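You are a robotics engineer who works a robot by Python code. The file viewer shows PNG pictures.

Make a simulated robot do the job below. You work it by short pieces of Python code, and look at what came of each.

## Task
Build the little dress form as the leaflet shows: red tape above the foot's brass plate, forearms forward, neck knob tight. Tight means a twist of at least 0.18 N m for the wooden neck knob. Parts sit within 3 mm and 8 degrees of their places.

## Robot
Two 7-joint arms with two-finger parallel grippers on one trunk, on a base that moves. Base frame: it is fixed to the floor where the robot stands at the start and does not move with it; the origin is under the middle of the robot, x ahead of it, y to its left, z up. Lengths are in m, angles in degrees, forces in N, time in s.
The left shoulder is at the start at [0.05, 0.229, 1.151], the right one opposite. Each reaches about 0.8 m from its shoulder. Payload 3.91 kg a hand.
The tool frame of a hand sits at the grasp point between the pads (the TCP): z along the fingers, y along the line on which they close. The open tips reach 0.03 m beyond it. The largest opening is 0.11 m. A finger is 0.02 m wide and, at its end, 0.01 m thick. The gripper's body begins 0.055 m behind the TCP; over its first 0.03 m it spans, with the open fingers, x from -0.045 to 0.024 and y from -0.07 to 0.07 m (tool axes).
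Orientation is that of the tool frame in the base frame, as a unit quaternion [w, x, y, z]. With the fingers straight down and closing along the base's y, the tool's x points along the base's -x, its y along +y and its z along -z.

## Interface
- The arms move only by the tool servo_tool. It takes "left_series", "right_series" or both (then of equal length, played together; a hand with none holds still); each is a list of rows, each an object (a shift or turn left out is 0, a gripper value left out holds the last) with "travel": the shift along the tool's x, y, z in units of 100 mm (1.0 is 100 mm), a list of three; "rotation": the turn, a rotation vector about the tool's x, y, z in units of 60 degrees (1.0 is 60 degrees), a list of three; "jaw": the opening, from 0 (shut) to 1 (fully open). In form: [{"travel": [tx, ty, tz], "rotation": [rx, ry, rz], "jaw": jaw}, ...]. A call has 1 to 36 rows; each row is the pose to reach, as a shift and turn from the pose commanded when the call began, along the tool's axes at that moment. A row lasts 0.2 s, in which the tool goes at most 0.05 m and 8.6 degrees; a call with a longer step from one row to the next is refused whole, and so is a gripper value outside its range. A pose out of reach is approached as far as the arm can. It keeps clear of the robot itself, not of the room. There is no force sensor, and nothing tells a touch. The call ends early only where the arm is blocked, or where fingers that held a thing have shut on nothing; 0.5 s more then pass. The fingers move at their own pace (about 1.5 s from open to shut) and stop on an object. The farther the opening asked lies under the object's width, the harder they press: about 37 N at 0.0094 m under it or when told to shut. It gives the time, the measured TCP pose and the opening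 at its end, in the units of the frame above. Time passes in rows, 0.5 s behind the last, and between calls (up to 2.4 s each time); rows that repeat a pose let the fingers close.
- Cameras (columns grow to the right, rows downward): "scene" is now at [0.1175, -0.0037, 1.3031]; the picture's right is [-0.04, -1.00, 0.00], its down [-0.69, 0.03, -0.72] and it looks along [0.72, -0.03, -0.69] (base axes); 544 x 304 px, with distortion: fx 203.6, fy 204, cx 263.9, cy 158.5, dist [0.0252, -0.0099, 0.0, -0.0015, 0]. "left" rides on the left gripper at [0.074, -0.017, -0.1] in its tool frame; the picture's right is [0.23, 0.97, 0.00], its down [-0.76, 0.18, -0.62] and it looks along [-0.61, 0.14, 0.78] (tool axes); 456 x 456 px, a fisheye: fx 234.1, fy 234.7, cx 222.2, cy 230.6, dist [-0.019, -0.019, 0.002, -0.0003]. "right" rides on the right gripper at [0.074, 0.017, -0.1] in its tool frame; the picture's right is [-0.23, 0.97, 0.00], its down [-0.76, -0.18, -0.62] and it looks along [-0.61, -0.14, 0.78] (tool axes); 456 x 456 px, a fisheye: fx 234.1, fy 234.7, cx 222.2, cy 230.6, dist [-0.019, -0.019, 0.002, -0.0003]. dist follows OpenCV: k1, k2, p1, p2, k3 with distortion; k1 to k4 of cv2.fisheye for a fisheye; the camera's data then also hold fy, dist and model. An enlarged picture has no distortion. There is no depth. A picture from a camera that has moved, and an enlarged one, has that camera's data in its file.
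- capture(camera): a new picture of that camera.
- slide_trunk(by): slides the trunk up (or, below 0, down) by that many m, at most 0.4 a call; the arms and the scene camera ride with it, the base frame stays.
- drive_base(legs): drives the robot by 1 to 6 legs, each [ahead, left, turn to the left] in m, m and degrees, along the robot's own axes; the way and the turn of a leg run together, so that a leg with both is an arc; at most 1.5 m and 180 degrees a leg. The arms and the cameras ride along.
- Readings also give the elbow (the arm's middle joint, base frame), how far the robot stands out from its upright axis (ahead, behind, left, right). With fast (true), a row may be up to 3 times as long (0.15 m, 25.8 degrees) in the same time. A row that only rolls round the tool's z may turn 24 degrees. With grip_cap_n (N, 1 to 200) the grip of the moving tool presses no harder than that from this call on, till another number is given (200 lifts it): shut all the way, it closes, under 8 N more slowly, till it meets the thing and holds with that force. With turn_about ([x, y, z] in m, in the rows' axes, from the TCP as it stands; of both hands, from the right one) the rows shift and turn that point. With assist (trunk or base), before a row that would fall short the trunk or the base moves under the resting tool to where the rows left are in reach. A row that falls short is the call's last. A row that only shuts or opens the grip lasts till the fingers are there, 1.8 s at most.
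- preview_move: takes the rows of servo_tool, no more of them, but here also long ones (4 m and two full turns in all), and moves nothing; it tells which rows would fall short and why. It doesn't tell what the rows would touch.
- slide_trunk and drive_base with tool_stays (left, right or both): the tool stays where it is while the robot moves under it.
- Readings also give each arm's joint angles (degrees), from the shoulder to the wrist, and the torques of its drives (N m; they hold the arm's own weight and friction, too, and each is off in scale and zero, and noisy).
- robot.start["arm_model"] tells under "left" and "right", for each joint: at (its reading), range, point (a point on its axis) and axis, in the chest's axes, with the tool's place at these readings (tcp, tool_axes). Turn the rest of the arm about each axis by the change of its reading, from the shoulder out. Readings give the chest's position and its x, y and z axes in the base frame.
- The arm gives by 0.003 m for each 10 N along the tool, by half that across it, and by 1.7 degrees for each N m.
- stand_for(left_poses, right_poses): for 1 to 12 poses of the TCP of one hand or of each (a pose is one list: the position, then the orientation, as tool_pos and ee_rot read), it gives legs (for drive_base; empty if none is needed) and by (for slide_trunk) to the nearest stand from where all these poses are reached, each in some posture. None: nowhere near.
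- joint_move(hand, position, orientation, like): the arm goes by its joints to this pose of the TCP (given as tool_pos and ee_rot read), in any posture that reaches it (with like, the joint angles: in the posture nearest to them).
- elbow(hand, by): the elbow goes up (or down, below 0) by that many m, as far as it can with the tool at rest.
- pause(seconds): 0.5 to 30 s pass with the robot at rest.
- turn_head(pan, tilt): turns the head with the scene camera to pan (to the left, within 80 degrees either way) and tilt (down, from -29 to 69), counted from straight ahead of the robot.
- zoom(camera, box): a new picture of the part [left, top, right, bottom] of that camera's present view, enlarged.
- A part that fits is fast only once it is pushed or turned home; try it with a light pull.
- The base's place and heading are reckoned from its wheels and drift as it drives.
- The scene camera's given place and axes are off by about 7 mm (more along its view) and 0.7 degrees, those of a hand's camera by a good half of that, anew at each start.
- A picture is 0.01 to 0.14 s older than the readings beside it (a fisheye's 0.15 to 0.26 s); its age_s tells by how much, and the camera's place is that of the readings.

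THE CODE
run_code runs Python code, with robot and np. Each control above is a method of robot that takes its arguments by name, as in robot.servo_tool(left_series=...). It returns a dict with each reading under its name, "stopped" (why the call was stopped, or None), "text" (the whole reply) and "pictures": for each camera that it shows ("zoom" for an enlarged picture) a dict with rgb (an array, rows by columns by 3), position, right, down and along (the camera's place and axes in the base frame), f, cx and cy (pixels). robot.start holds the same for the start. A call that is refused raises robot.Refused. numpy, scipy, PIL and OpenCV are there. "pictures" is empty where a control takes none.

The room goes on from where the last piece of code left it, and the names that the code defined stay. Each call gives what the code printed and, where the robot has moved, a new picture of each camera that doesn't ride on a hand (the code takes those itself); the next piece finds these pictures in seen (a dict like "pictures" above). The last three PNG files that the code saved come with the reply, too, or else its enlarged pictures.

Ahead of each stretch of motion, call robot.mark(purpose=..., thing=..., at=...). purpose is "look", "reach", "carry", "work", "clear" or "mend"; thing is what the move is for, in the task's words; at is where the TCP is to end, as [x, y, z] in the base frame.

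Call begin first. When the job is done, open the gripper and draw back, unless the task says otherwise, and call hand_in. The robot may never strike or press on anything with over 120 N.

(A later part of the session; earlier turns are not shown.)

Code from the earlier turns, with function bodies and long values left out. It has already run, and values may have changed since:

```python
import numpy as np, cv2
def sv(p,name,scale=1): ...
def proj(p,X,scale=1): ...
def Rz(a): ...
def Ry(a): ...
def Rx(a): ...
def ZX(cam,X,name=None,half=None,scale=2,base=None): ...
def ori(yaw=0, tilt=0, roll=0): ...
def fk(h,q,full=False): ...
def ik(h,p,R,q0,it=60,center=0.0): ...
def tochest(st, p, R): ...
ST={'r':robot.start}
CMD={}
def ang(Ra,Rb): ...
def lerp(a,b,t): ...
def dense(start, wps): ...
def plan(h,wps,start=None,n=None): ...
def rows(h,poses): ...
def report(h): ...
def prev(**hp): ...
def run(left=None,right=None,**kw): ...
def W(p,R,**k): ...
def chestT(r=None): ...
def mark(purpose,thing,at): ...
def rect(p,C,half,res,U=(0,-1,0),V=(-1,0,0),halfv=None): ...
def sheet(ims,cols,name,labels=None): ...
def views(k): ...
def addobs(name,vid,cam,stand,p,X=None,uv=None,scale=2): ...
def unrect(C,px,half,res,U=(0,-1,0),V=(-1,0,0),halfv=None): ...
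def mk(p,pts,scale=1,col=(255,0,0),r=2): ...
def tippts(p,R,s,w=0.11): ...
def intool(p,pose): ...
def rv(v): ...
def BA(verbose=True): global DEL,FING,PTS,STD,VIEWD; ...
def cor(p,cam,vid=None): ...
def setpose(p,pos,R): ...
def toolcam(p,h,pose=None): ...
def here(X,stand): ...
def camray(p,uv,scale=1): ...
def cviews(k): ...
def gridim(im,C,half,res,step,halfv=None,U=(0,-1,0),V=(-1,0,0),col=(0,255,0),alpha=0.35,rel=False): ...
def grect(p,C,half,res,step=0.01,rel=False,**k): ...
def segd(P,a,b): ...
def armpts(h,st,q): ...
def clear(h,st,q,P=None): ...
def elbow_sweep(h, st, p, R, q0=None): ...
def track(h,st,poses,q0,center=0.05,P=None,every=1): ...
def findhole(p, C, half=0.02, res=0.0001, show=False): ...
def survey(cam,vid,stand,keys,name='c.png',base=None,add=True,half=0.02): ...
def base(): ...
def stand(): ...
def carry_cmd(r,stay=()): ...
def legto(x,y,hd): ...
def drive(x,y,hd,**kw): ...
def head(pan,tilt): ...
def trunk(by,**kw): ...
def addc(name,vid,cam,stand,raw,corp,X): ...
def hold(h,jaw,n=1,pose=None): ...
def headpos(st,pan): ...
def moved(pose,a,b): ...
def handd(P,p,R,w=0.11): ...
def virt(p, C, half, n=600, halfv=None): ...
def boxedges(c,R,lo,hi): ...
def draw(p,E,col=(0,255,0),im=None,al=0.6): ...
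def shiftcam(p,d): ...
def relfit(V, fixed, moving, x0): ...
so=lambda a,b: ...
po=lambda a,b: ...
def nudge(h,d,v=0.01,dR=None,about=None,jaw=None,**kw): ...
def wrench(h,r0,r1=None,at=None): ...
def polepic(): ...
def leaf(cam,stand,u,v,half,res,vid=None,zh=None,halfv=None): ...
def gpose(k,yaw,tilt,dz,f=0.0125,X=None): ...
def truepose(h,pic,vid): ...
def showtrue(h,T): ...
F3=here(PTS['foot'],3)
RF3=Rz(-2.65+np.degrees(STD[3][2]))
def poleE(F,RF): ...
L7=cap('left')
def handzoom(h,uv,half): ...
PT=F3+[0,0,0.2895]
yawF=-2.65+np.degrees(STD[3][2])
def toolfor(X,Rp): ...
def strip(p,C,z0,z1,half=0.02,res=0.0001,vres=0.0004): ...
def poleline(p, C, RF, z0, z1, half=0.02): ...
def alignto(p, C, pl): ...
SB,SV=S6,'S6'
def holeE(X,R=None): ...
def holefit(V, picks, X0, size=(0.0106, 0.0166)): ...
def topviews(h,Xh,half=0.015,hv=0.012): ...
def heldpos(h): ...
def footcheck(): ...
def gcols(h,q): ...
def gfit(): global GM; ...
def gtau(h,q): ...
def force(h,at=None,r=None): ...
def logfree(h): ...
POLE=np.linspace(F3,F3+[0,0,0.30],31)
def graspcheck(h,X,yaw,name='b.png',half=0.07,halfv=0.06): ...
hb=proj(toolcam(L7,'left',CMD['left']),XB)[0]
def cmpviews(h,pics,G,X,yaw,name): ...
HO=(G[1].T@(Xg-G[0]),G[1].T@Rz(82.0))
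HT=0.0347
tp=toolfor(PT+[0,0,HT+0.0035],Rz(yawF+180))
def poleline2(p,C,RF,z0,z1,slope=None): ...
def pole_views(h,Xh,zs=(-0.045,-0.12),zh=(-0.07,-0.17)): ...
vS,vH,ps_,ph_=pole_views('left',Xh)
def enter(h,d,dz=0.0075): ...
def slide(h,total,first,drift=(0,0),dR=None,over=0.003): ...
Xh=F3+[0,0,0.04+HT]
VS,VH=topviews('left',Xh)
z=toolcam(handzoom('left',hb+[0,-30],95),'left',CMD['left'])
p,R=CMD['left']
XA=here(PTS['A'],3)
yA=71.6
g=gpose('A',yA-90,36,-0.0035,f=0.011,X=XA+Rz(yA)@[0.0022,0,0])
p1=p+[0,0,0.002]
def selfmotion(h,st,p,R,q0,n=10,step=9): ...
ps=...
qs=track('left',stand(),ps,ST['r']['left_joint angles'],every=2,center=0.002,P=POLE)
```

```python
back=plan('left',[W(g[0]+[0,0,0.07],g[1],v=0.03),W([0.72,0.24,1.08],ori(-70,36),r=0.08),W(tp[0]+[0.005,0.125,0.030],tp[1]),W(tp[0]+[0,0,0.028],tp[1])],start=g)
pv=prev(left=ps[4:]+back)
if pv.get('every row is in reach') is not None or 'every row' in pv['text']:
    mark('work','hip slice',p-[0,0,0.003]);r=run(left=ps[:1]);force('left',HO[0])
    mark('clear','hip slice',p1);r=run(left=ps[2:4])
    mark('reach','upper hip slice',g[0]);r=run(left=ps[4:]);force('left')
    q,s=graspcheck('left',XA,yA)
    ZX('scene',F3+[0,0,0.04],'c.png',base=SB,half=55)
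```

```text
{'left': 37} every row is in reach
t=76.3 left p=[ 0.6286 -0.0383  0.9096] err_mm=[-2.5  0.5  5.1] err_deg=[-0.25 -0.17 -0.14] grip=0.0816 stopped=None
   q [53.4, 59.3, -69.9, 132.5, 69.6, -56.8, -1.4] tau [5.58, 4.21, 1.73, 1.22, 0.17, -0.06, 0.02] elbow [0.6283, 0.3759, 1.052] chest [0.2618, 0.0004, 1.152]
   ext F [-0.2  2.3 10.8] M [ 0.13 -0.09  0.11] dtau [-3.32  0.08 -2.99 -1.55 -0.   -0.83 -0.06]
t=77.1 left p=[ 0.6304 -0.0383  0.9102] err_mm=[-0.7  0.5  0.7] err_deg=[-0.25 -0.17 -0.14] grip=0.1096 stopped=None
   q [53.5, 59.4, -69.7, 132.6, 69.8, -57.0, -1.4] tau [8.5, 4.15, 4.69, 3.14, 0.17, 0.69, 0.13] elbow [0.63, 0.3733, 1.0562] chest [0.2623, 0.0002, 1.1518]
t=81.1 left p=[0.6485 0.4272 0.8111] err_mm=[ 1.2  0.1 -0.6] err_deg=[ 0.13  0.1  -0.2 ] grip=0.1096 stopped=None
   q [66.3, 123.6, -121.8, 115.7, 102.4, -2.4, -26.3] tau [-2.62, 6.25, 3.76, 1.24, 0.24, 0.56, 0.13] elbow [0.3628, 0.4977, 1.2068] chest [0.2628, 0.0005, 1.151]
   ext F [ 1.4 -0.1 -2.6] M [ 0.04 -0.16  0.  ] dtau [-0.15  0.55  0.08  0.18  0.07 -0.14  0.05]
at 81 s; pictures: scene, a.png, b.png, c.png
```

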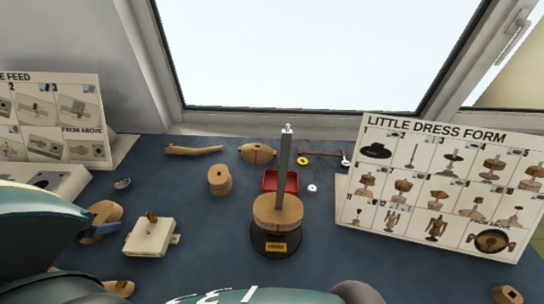

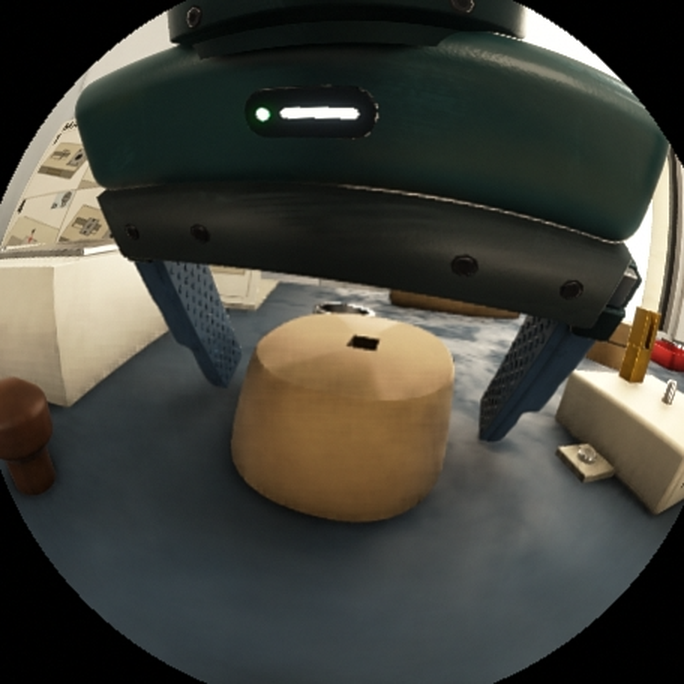

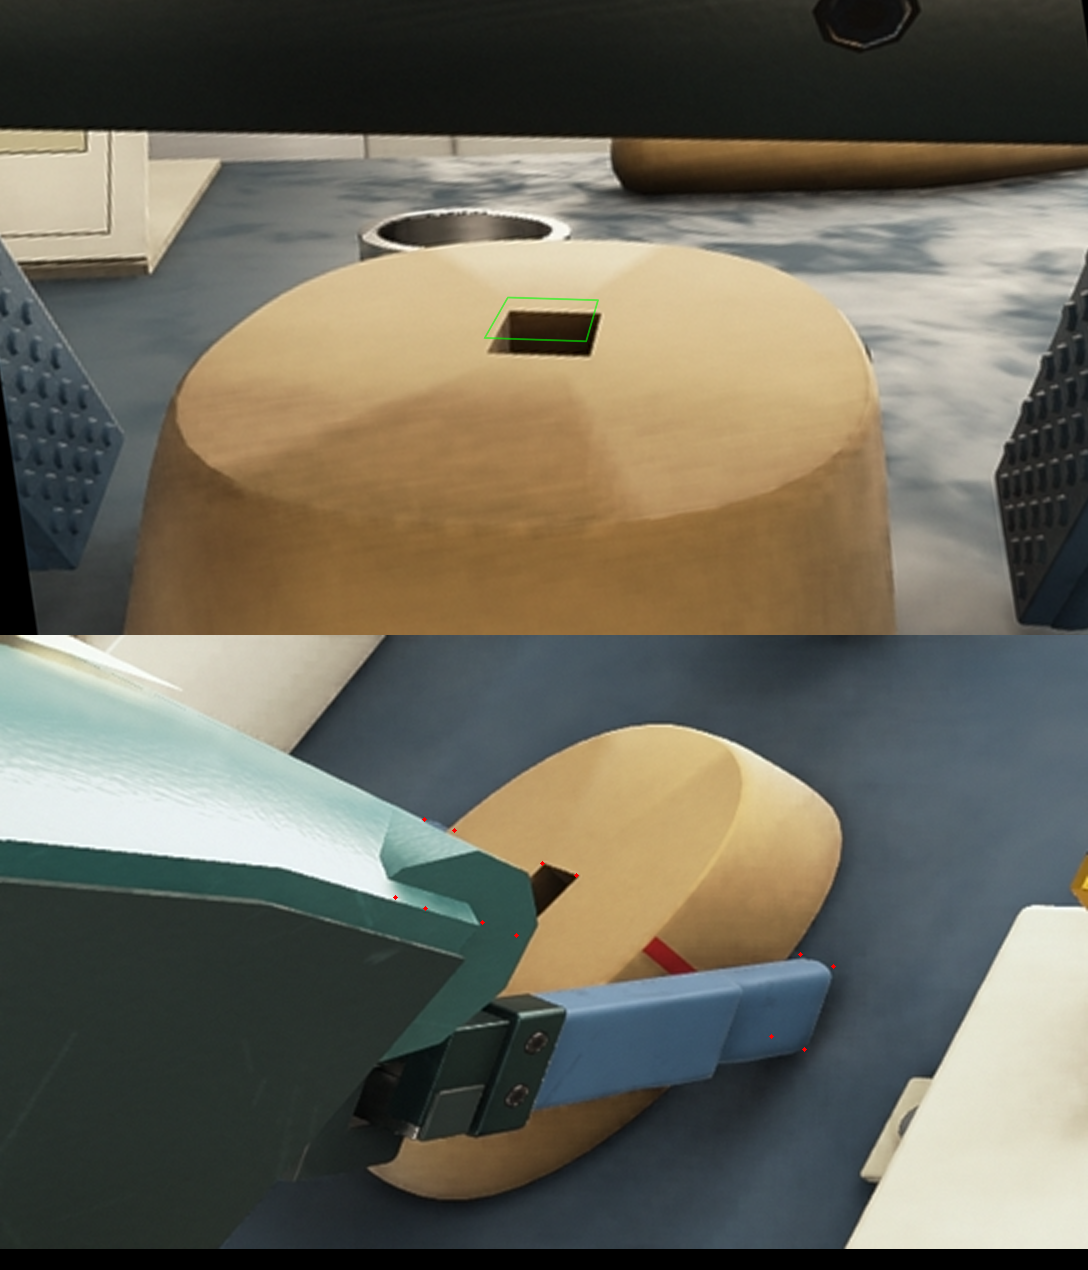

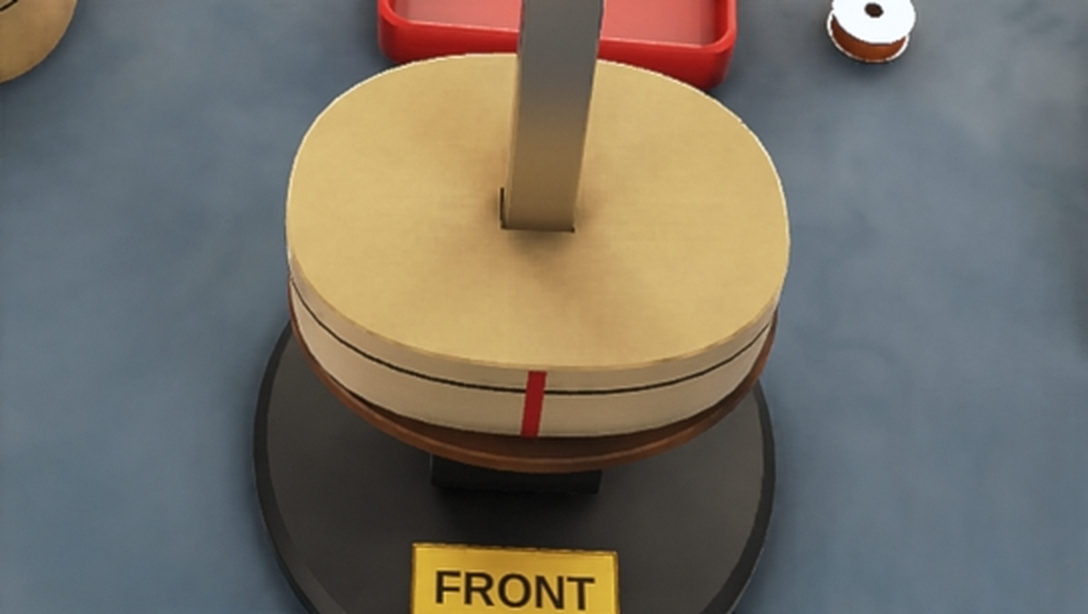

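```python
logfree('left')
kz=toolcam(ZX('left',[0.59,0.522,0.795],half=40),'left',CMD['left']);sv(virt(kz,[0.59,0.522,0.795],0.03,600),'c.png')
hb=proj(toolcam(L7,'left',CMD['left']),XA-[0,0,0.008])[0]
pz0=handzoom('left',hb,95)
p,R=CMD['left'];p2=p+[0,0,-0.001]
r=run(left=[(p2,R,0.095),(p2,R,0)]);CMD['left']=(p,R);G=CMD['left'];force('left')
pz1=handzoom('left',hb,95)
cmpviews('left',(pz0,pz1),G,XA,yA,'b.png')
```

```text
t=82.7 left p=[0.647  0.4273 0.8108] err_mm=[-0.3  0.2  0.1] err_deg=[ 0.13  0.1  -0.2 ] grip=0.0813 stopped=None
   q [66.4, 123.5, -121.9, 115.6, 102.4, -2.3, -26.3] tau [-2.14, 5.36, 3.52, 1.09, 0.21, 0.61, 0.08] elbow [0.3641, 0.4946, 1.2037] chest [0.2628, 0.0005, 1.151]
   ext F [-0.8  0.2  1.3] M [ 0.03 -0.05  0.02] dtau [ 0.32 -0.33 -0.16  0.03  0.04 -0.09  0.  ]
at 83 s; pictures: scene, c.png, b.png
```

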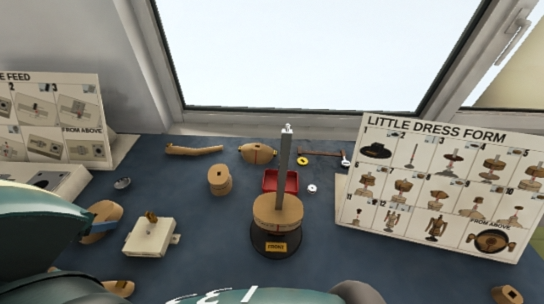

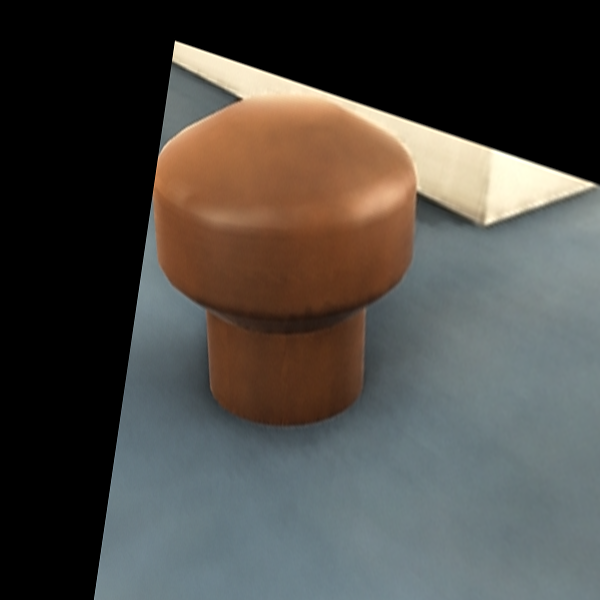

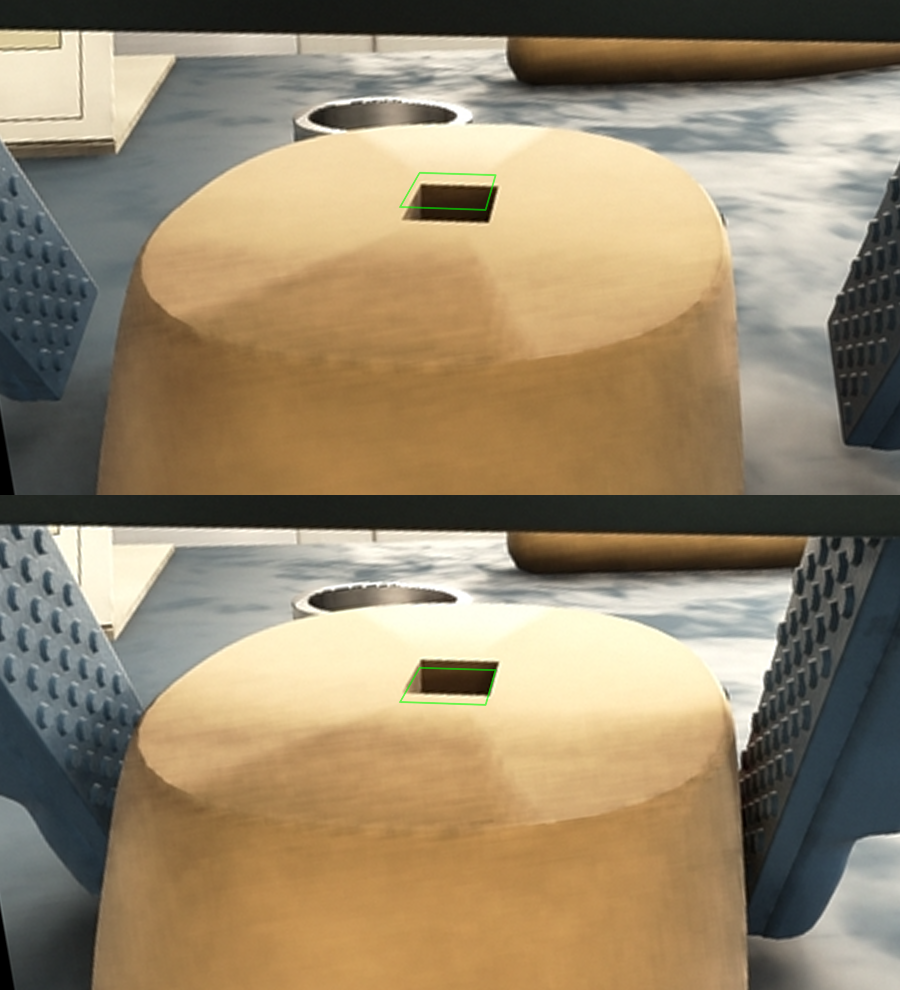

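```python
Xg=XA+[0,0,0.0015]+Rz(yA-90)@[-0.001,-0.0002,0];HO=(G[1].T@(Xg-G[0]),G[1].T@Rz(yA));HT=0.036
CMD['left']=(G[0]+[0,0,-0.001],G[1])
tp=toolfor(PT+[0,0,HT+0.018],Rz(yawF));print(tp[0],ang(tp[1],ori(-92.8,36)))
mark('carry','upper hip slice',tp[0])
ps=plan('left',[W(G[0]+[0,0,0.07],G[1],v=0.025),W([0.72,0.24,1.08],ori(-70,36),r=0.08),W(tp[0]+[0.005,0.125,0.016],tp[1]),W(tp[0]+[0,0,0.012],tp[1],v=0.03,r=0.01),W(*tp,v=0.007)])
r=run(left=ps);force('left',HO[0])
pz2=handzoom('left',hb,95);cmpviews('left',(pz1,pz2),G,XA,yA,'b.png')
Xh=PT+[0,0,HT+0.018]
def alignpics(h,Xh,**k):
    global VS,VH,vS,vH
    vS,vH,ps_,ph_=pole_views(h,Xh,**k)
    VS,VH=virt(vS,Xh,0.015,600,0.008),virt(vH,Xh,0.015,600,0.008)
    sheet([draw(VS,holeE(Xh)),draw(VH,holeE(Xh)),ps_['im'],ph_['im']],2,'a.png');sv(vS,'c.png',2)
alignpics('left',Xh,zs=(-0.035,-0.12),zh=(-0.06,-0.17))
```

```text
[ 0.6308 -0.0413  1.1635] 0.03463561324077376
t=87.6 left p=[ 0.6295 -0.0413  1.1617] err_mm=[-1.3  0.  -1.8] err_deg=[ 0.08 -0.01  0.2 ] grip=0.0812 stopped=None
   q [86.5, 49.6, -49.2, 125.7, 105.6, -86.3, 10.0] tau [11.4, 0.67, 4.28, -1.86, 0.06, 0.68, 0.03] elbow [0.6818, 0.3195, 1.1501] chest [0.262, 0.0003, 1.1514]
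   ext F [-0.7  1.2 -1.6] M [-0.42 -0.04  0.12] dtau [ 0.74 -0.51 -0.13 -0.47  0.01 -0.08 -0.05]
  off -0.61 slope -0.48 mid 0.04 dw -0.29
  off -0.29 slope -0.23 mid 0.17 dw -0.08
at 88 s; pictures: scene, b.png, a.png, c.png
```

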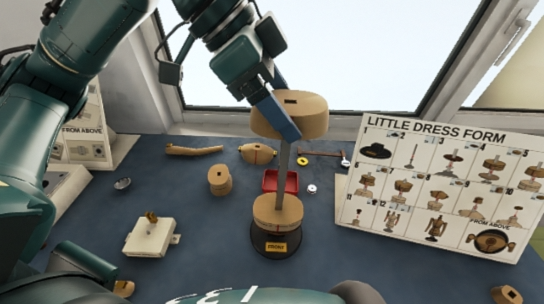

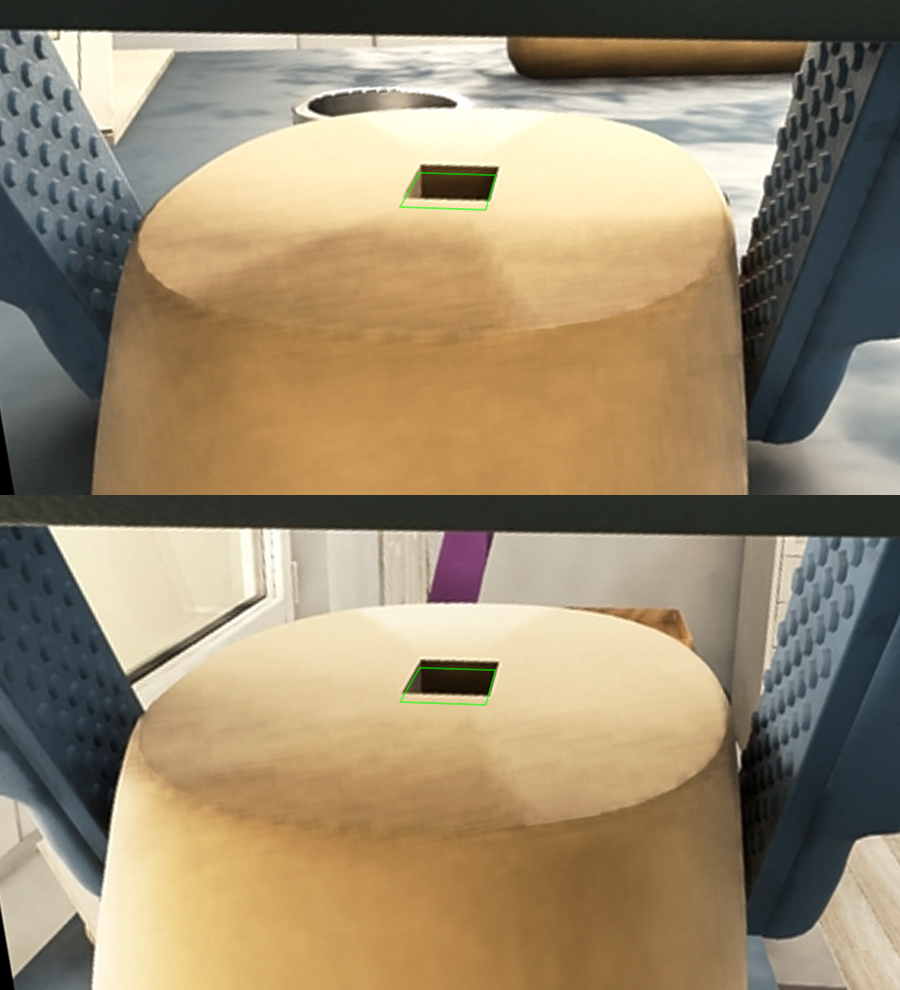

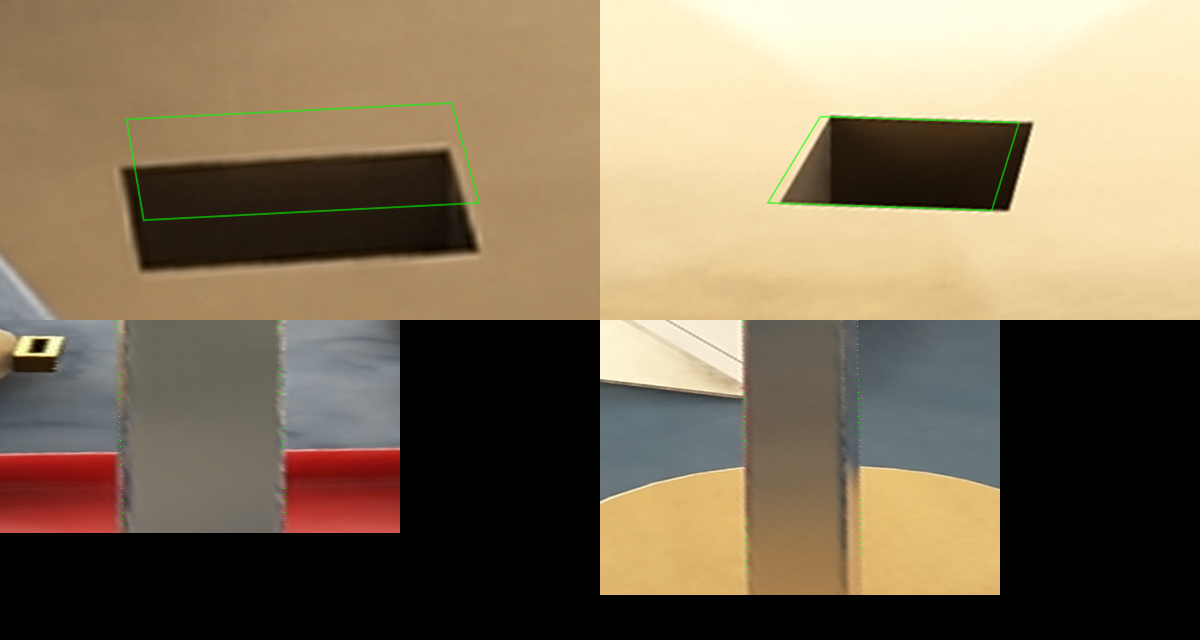

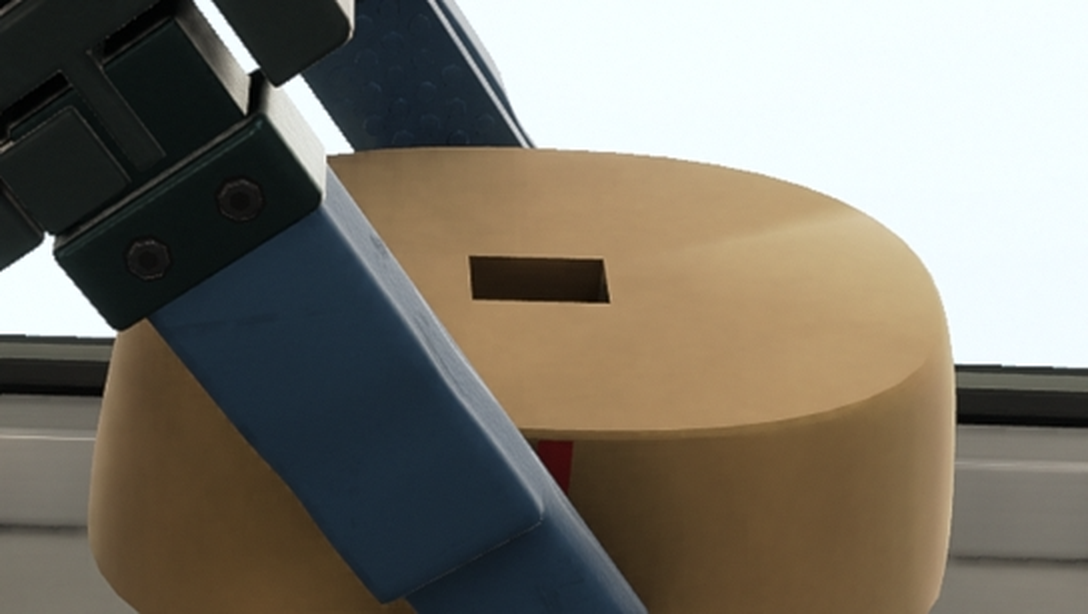

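```python
def enter(h,d,dz=0.0075,dR=np.eye(3),v=0.003):
    p,R=CMD[h];d=np.array(d,float);c=heldpos(h)-[0,0,HT];p=c+dR@(p-c);R=dR@R
    w=[W(p+d-[0,0,max(0.001,dz-0.008)],R,v=0.006 if dz>0.012 else 0.002,r=0),W(p+d-[0,0,dz],R,v=v)]
    r=run(**{h:plan(h,w)});return force(h,HO[0])[0]
logfree('left');gfit()
Fx=enter('left',[0.0003,0.0001,0],dz=0.02,dR=Rx(0.4))
if abs(Fx[2])<3:
    total=0.2495-0.0347-0.0046
    mark('carry','upper hip slice',CMD['left'][0]-[0,0,total])
    slide('left',total,0.04,drift=(0.0005,0.0003),over=0.0055)
Xh=np.r_[PT[:2],heldpos('left')[2]+0.003];print(Xh-F3);Xe=F3+[0,0,0.04+0.0347+HT];VS,VH=topviews('left',Xh)
sheet([draw(VS,holeE(Xe)),draw(VH,holeE(Xh))]+footcheck(),2,'a.png')
z=toolcam(handzoom('left',hb+[0,-30],95),'left',CMD['left']);sv(virt(z,Xh-[0,0,0.035],0.07,900,0.055),'b.png')
```

```text
masses [2.6134 0.6422 1.1905] rms 0.8611888122222506
t=89.4 left p=[ 0.6317 -0.0403  1.1433] err_mm=[ 0.6  1.2 -0.3] err_deg=[-0.33 -0.16  0.24] grip=0.0812 stopped=None
   q [83.7, 50.9, -49.9, 127.7, 103.6, -84.5, 9.3] tau [10.4, 1.49, 4.61, -1.26, 0.05, 0.8, 0.07] elbow [0.6766, 0.3239, 1.1402] chest [0.262, 0.0002, 1.1514]
   ext F [-0.2 -0.2  0.1] M [ 0.11 -0.02  0.02] dtau [-0.21  0.1   0.15 -0.02 -0.02  0.07 -0.01]
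t=90.9 left p=[ 0.6307 -0.0402  1.1044] err_mm=[-0.4  1.3  0.8] err_deg=[-0.33 -0.16  0.24] grip=0.0812 stopped=None
   q [78.1, 53.7, -52.8, 131.4, 98.5, -79.6, 7.7] tau [10.08, 2.17, 4.68, -0.68, 0.04, 0.88, 0.14] elbow [0.665, 0.34, 1.127] chest [0.2619, 0.0006, 1.1538]
   ext F [ 0.1 -0.2  0.4] M [ 0.2  -0.   -0.08] dtau [-0.2   0.26  0.08  0.05 -0.05  0.14  0.06]
t=93.2 left p=[ 0.6301 -0.0405  0.9306] err_mm=[-1.5  0.7  2.7] err_deg=[-0.35 -0.19  0.17] grip=0.0812 stopped=None
   q [53.4, 58.3, -65.6, 133.6, 71.2, -60.9, 0.0] tau [6.38, 4.17, 2.69, 1.71, 0.02, 0.16, -0.01] elbow [0.6308, 0.3692, 1.0537] chest [0.2615, 0.0007, 1.1537]
   ext F [0.2 1.6 7.9] M [ 0.15  0.13 -0.  ] dtau [-2.69  0.08 -2.02 -0.81 -0.14 -0.59 -0.09]
[0.     0.     0.1108]
at 93 s; pictures: scene, a.png, b.png
```

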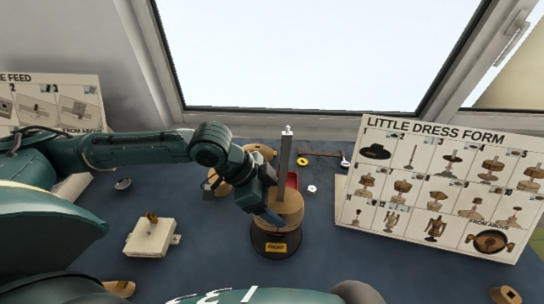

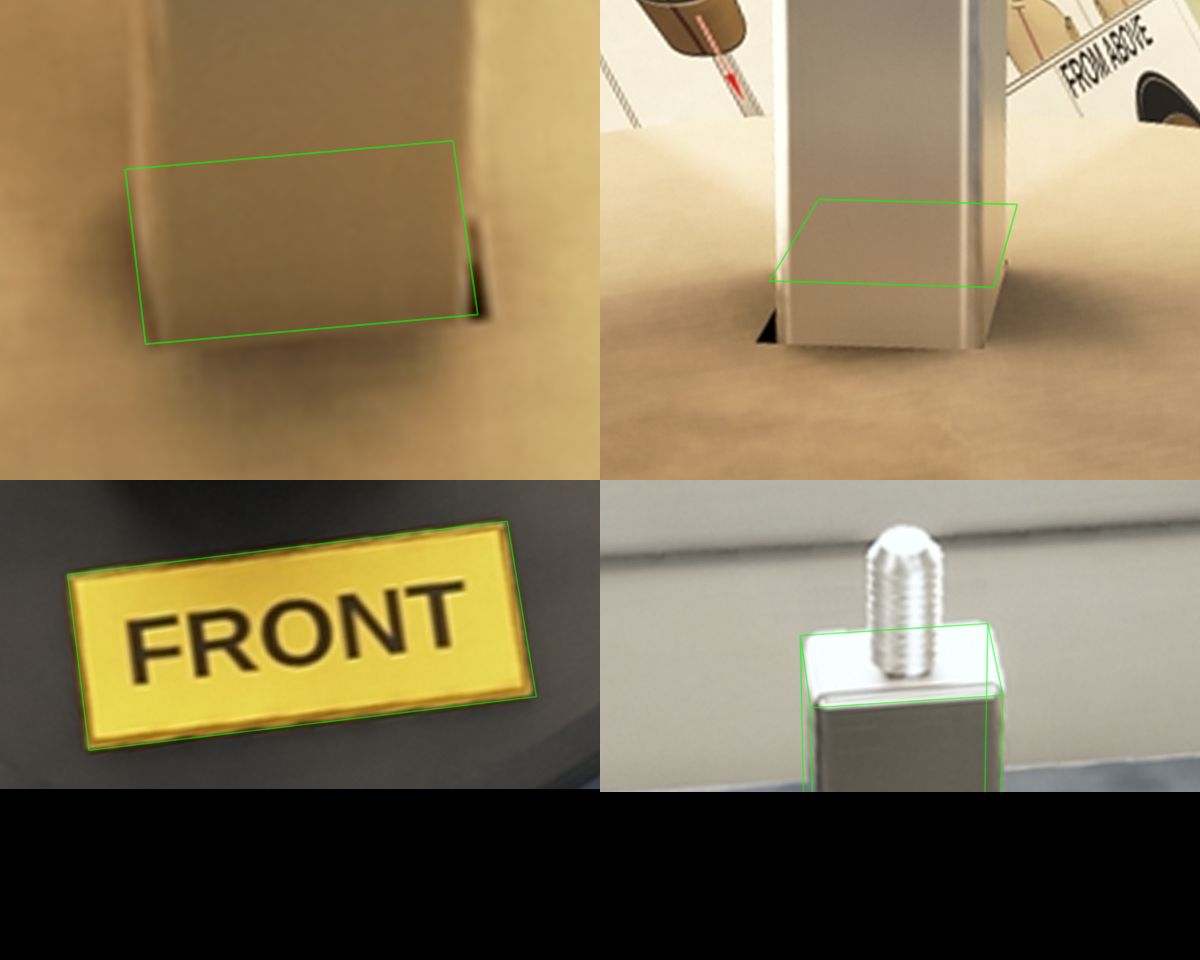

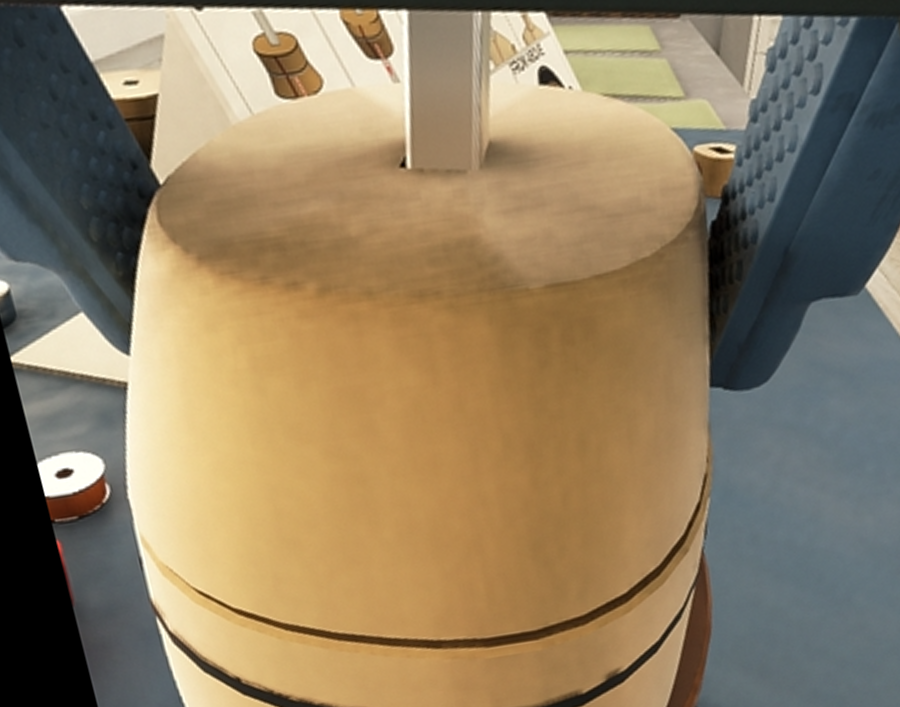

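```python
p,R=CMD['left']
o=survey('scene','S8',3,['waist','sh','washer'],base=SB,add=False)
XW=here(PTS['waist'],3);yW=96.6
g=gpose('waist',yW+90,35,0.003,f=0.0115,X=XW+Rz(yW)@[0.0025+0.0012,0,0]);print(XW,g[0])
p1=p+[0,0,0.004]
ps=[(p1,R,0.11)]*2+plan('left',[W(p1+[0.006,0.085,0.005],ori(-100,36),r=0.03),W(g[0]+[0,0,0.06],g[1],r=0.03,jaw=0.095),W(*g,v=0.018,jaw=0.095)],start=(p1,R))
qs=track('left',stand(),ps,ST['r']['left_joint angles'],every=4,center=0.002,P=POLE)
pv=prev(left=ps)
if 'every row' in pv['text']:
    mark('clear','upper hip slice',p1);r=run(left=ps[:2])
    mark('reach','waist slice',g[0]);r=run(left=ps[2:]);force('left')
    q,s=graspcheck('left',XW,yW)
    ZX('scene',F3+[0,0,0.06],'c.png',base=SB,half=60)
```

```text
waist [0.798  0.1135 0.8269] d [ 5.1 -4.9  0. ] yaw -4.0 [29.5 23.9] 3.85 False
sh [0.9208 0.0031 0.8267] d [0.1 0.4 0. ] yaw -10.8 [16.7 10.6] 0.07 True
washer [ 0.8871 -0.1584  0.7882] d [-0.   0.4  0. ] yaw -55.0 [16.5 10.4] 0.06 True
[0.7928 0.1185 0.8269] [0.8038 0.1235 0.8299]
0 [ 0.6316 -0.0412  0.9319] [ 54.  58. -66. 134.  72. -62.   0.] err 0.0 0.0 el [0.63 0.37 1.05] clr 0.024
4 [0.6457 0.0424 0.9342] [ 51.  77. -63. 132.  95. -56. -33.] err 0.0 0.0 el [0.58 0.44 1.1 ] clr 0.109
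8 [0.7127 0.0798 0.9156] [ 55.  67. -62. 106. 111. -80. -79.] err 0.0 0.0 el [0.61 0.41 1.08] clr 0.169
12 [0.7805 0.1123 0.8964] [  62.   53.  -66.   78.  105. -104. -115.] err 0.0 0.0 el [0.66 0.34 1.07] clr 0.23
16 [0.8038 0.1235 0.8371] [  62.   45.  -70.   63.   98. -105. -134.] err 0.0 0.0 el [0.67 0.3  1.05] clr 0.25
17 [0.8038 0.1235 0.8299] [  61.   45.  -71.   62.   97. -104. -134.] err 0.0 0.0 el [0.67 0.3  1.05] clr 0.25
{'left': 18} every row is in reach
t=93.9 left p=[ 0.6311 -0.0399  0.9318] err_mm=[-0.5  1.3 -0.1] err_deg=[ 0.03 -0.22  0.09] grip=0.1099 stopped=None
   q [53.7, 58.2, -65.5, 133.7, 71.5, -61.7, 0.3] tau [9.67, 3.01, 4.67, 2.71, 0.18, 0.62, 0.11] elbow [0.6337, 0.3698, 1.0556] chest [0.2618, 0.0006, 1.1534]
t=97.7 left p=[0.8031 0.1255 0.8289] err_mm=[-0.7  2.  -1. ] err_deg=[ 0.24 -0.37 -0.18] grip=0.0952 stopped=None
   q [60.8, 44.6, -69.2, 61.9, 96.4, -105.1, -134.6] tau [14.18, 4.72, 4.5, 2.37, 0.53, -0.26, 0.13] elbow [0.666, 0.3021, 1.0434] chest [0.2619, 0.001, 1.15]
   ext F [ 0.8 -0.1 -0.5] M [-0.03  0.21 -0.06] dtau [ 0.13  0.26  0.    0.33 -0.03  0.04  0.05]
at 98 s; pictures: scene, a.png, b.png, c.png
```

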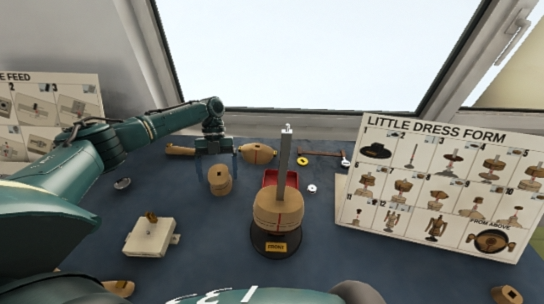

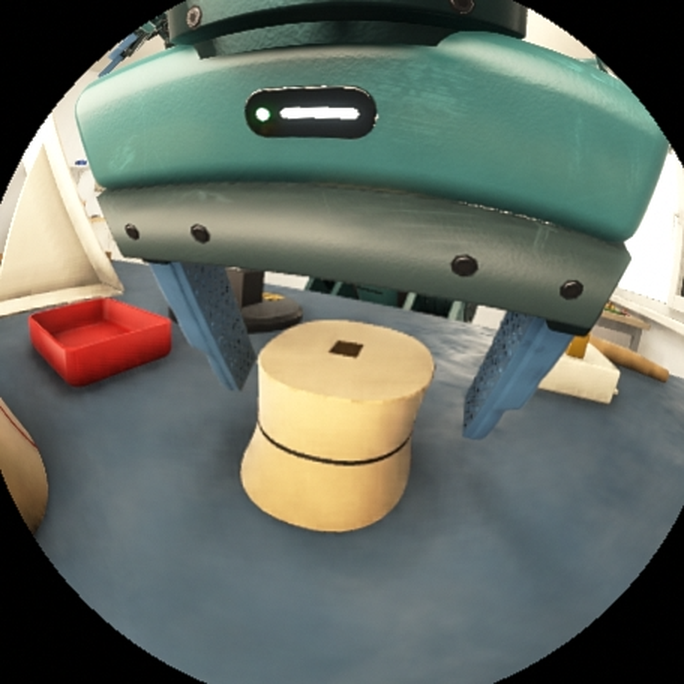

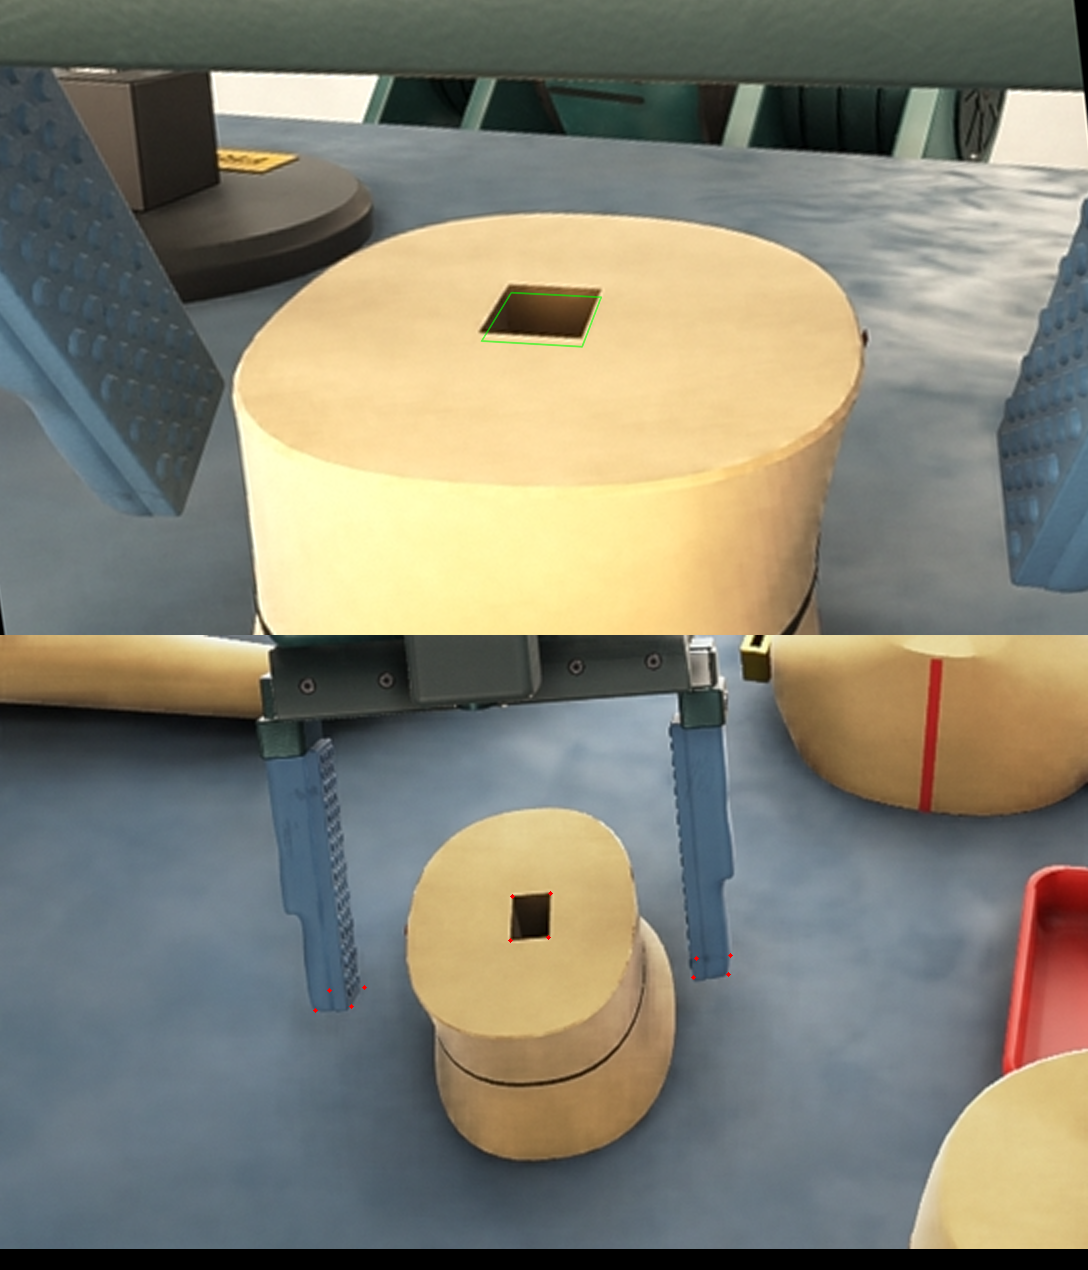

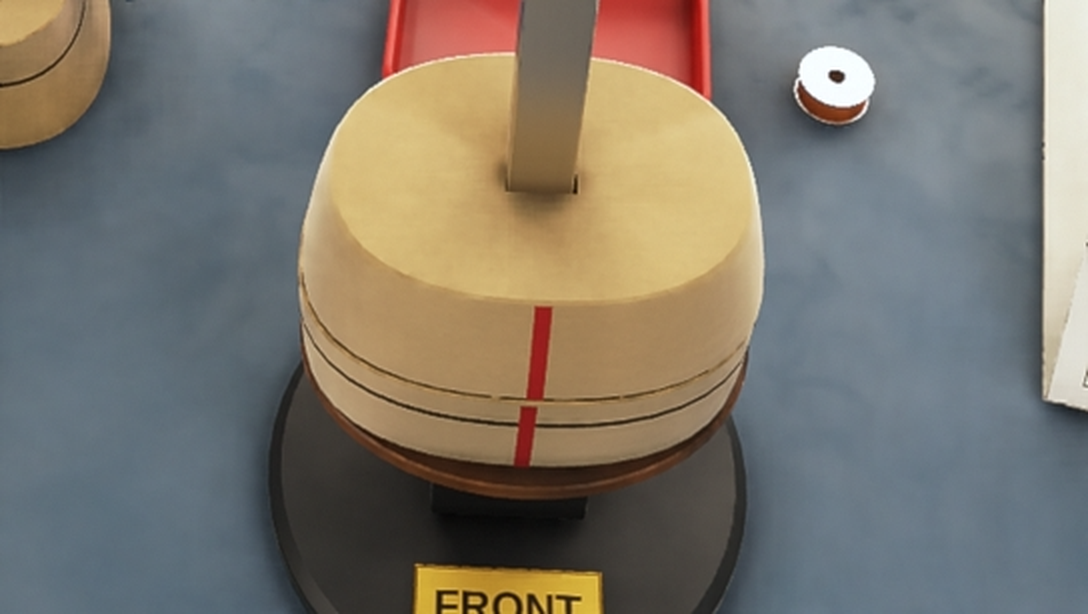

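```python
logfree('left')
hb=proj(toolcam(L7,'left',CMD['left']),XW-[0,0,0.008])[0]
pz0=handzoom('left',hb,95)
p,R=CMD['left'];p2=p+Rz(yW)@[-0.0012,0,0]
r=run(left=[(p2,R,0.08),(p2,R,0)]);G=CMD['left'];force('left')
pz1=handzoom('left',hb,95)
s=cor(ZX('scene',XW,base=SB),'scene',SV);fs=findhole(s,XW);print(fs['c']-XW,fs['yaw'],fs['size'])
cmpviews('left',(pz0,pz1),G,XW,yW,'b.png')
```

```text
t=98.9 left p=[0.8047 0.1228 0.8303] err_mm=[0.7 0.5 0.4] err_deg=[ 0.02 -0.38 -0.11] grip=0.0632 stopped=None
   q [60.9, 44.3, -69.1, 61.5, 96.4, -105.3, -134.8] tau [14.01, 4.52, 4.24, 2.12, 0.52, -0.24, 0.1] elbow [0.665, 0.3, 1.0461] chest [0.2619, 0.0011, 1.15]
   ext F [ 0.3 -0.   0.4] M [-0.01  0.07 -0.02] dtau [-0.1   0.1  -0.24  0.07 -0.05  0.06  0.02]
[-0.      0.0011  0.    ] -83.36101667750283 [16.5197 10.801 ]
at 99 s; pictures: scene, b.png
```

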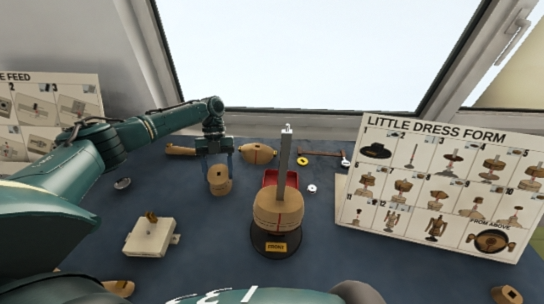

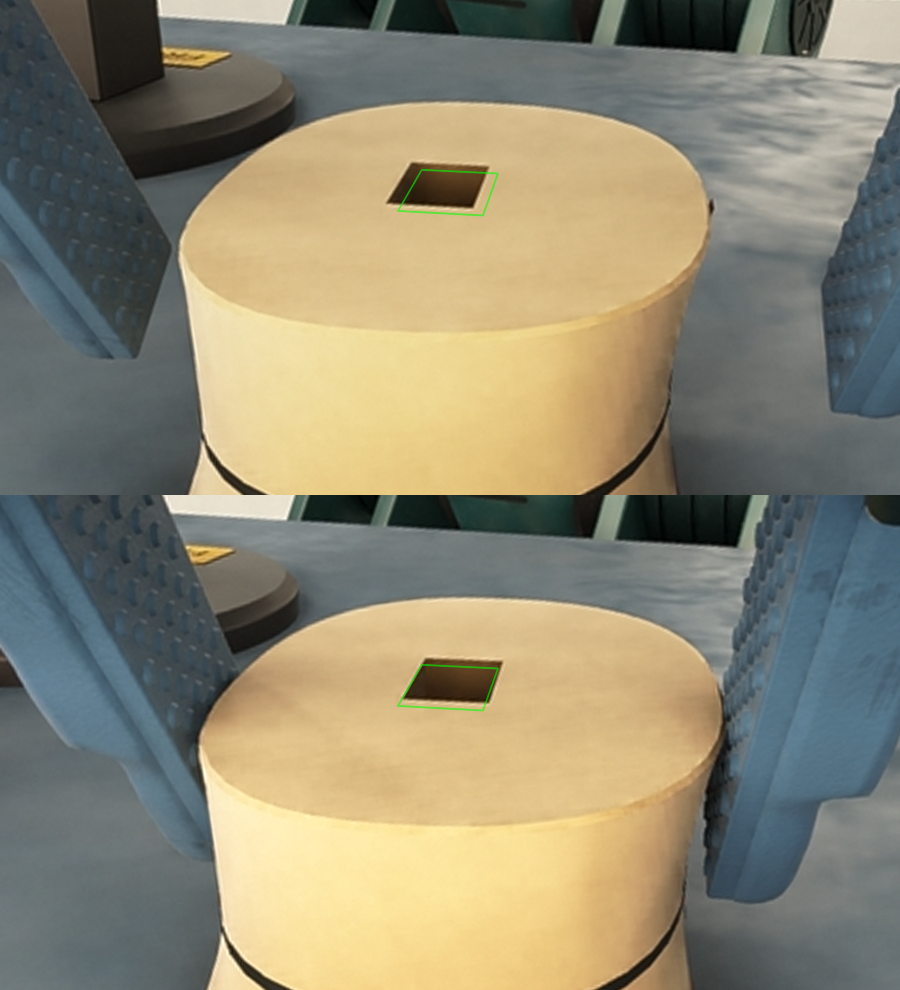

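```python
Xg=XW+[0,0.0007,0.0008];HO=(G[1].T@(Xg-G[0]),G[1].T@Rz(yW));HT=0.0483
tp=toolfor(PT+[0,0,HT+0.018],Rz(yawF+180));print(tp[0],ang(tp[1],ori(-92.8,35)))
mark('carry','waist slice',tp[0])
ps=plan('left',[W(G[0]+[0,0,0.06],G[1],v=0.025),W(tp[0]+[0.02,0.11,0.016],tp[1]),W(tp[0]+[0,0,0.012],tp[1],v=0.03,r=0.01),W(*tp,v=0.007)])
r=run(left=ps);force('left',HO[0])
pz2=handzoom('left',hb,95);cmpviews('left',(pz1,pz2),G,XW,yW,'b.png')
Xh=PT+[0,0,HT+0.018]
alignpics('left',Xh,zs=(-0.03,-0.10),zh=(-0.06,-0.15))
v=virt(vS,Xh-[0,0,0.015],0.055,1100,0.035)
sv(draw(v,[(Xh+RF3@[0,y,0.005],Xh+RF3@[0,y,-0.06]) for y in (-.0485,-.042,0,.042,.0485)]),'c.png')
```

```text
[ 0.6267 -0.0397  1.183 ] 0.03463561324079441
t=103.1 left p=[ 0.6263 -0.0375  1.1832] err_mm=[-0.4  2.2  0.2] err_deg=[ 0.1  -0.08 -0.11] grip=0.0633 stopped=None
   q [95.8, 50.7, -55.3, 123.3, 111.1, -85.0, 9.4] tau [10.19, 0.97, 4.47, -2.19, 0.03, 0.77, 0.04] elbow [0.6761, 0.3271, 1.1811] chest [0.262, 0.001, 1.1503]
   ext F [-1.1 -0.9  0.3] M [ 0.22 -0.13  0.14] dtau [-0.34  0.6   0.07 -0.28 -0.04  0.05 -0.04]
  off -0.3 slope 0.0 mid -0.3 dw -0.3
  off 0.05 slope -0.17 mid 0.35 dw -0.16
at 103 s; pictures: scene, b.png, a.png, c.png
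```

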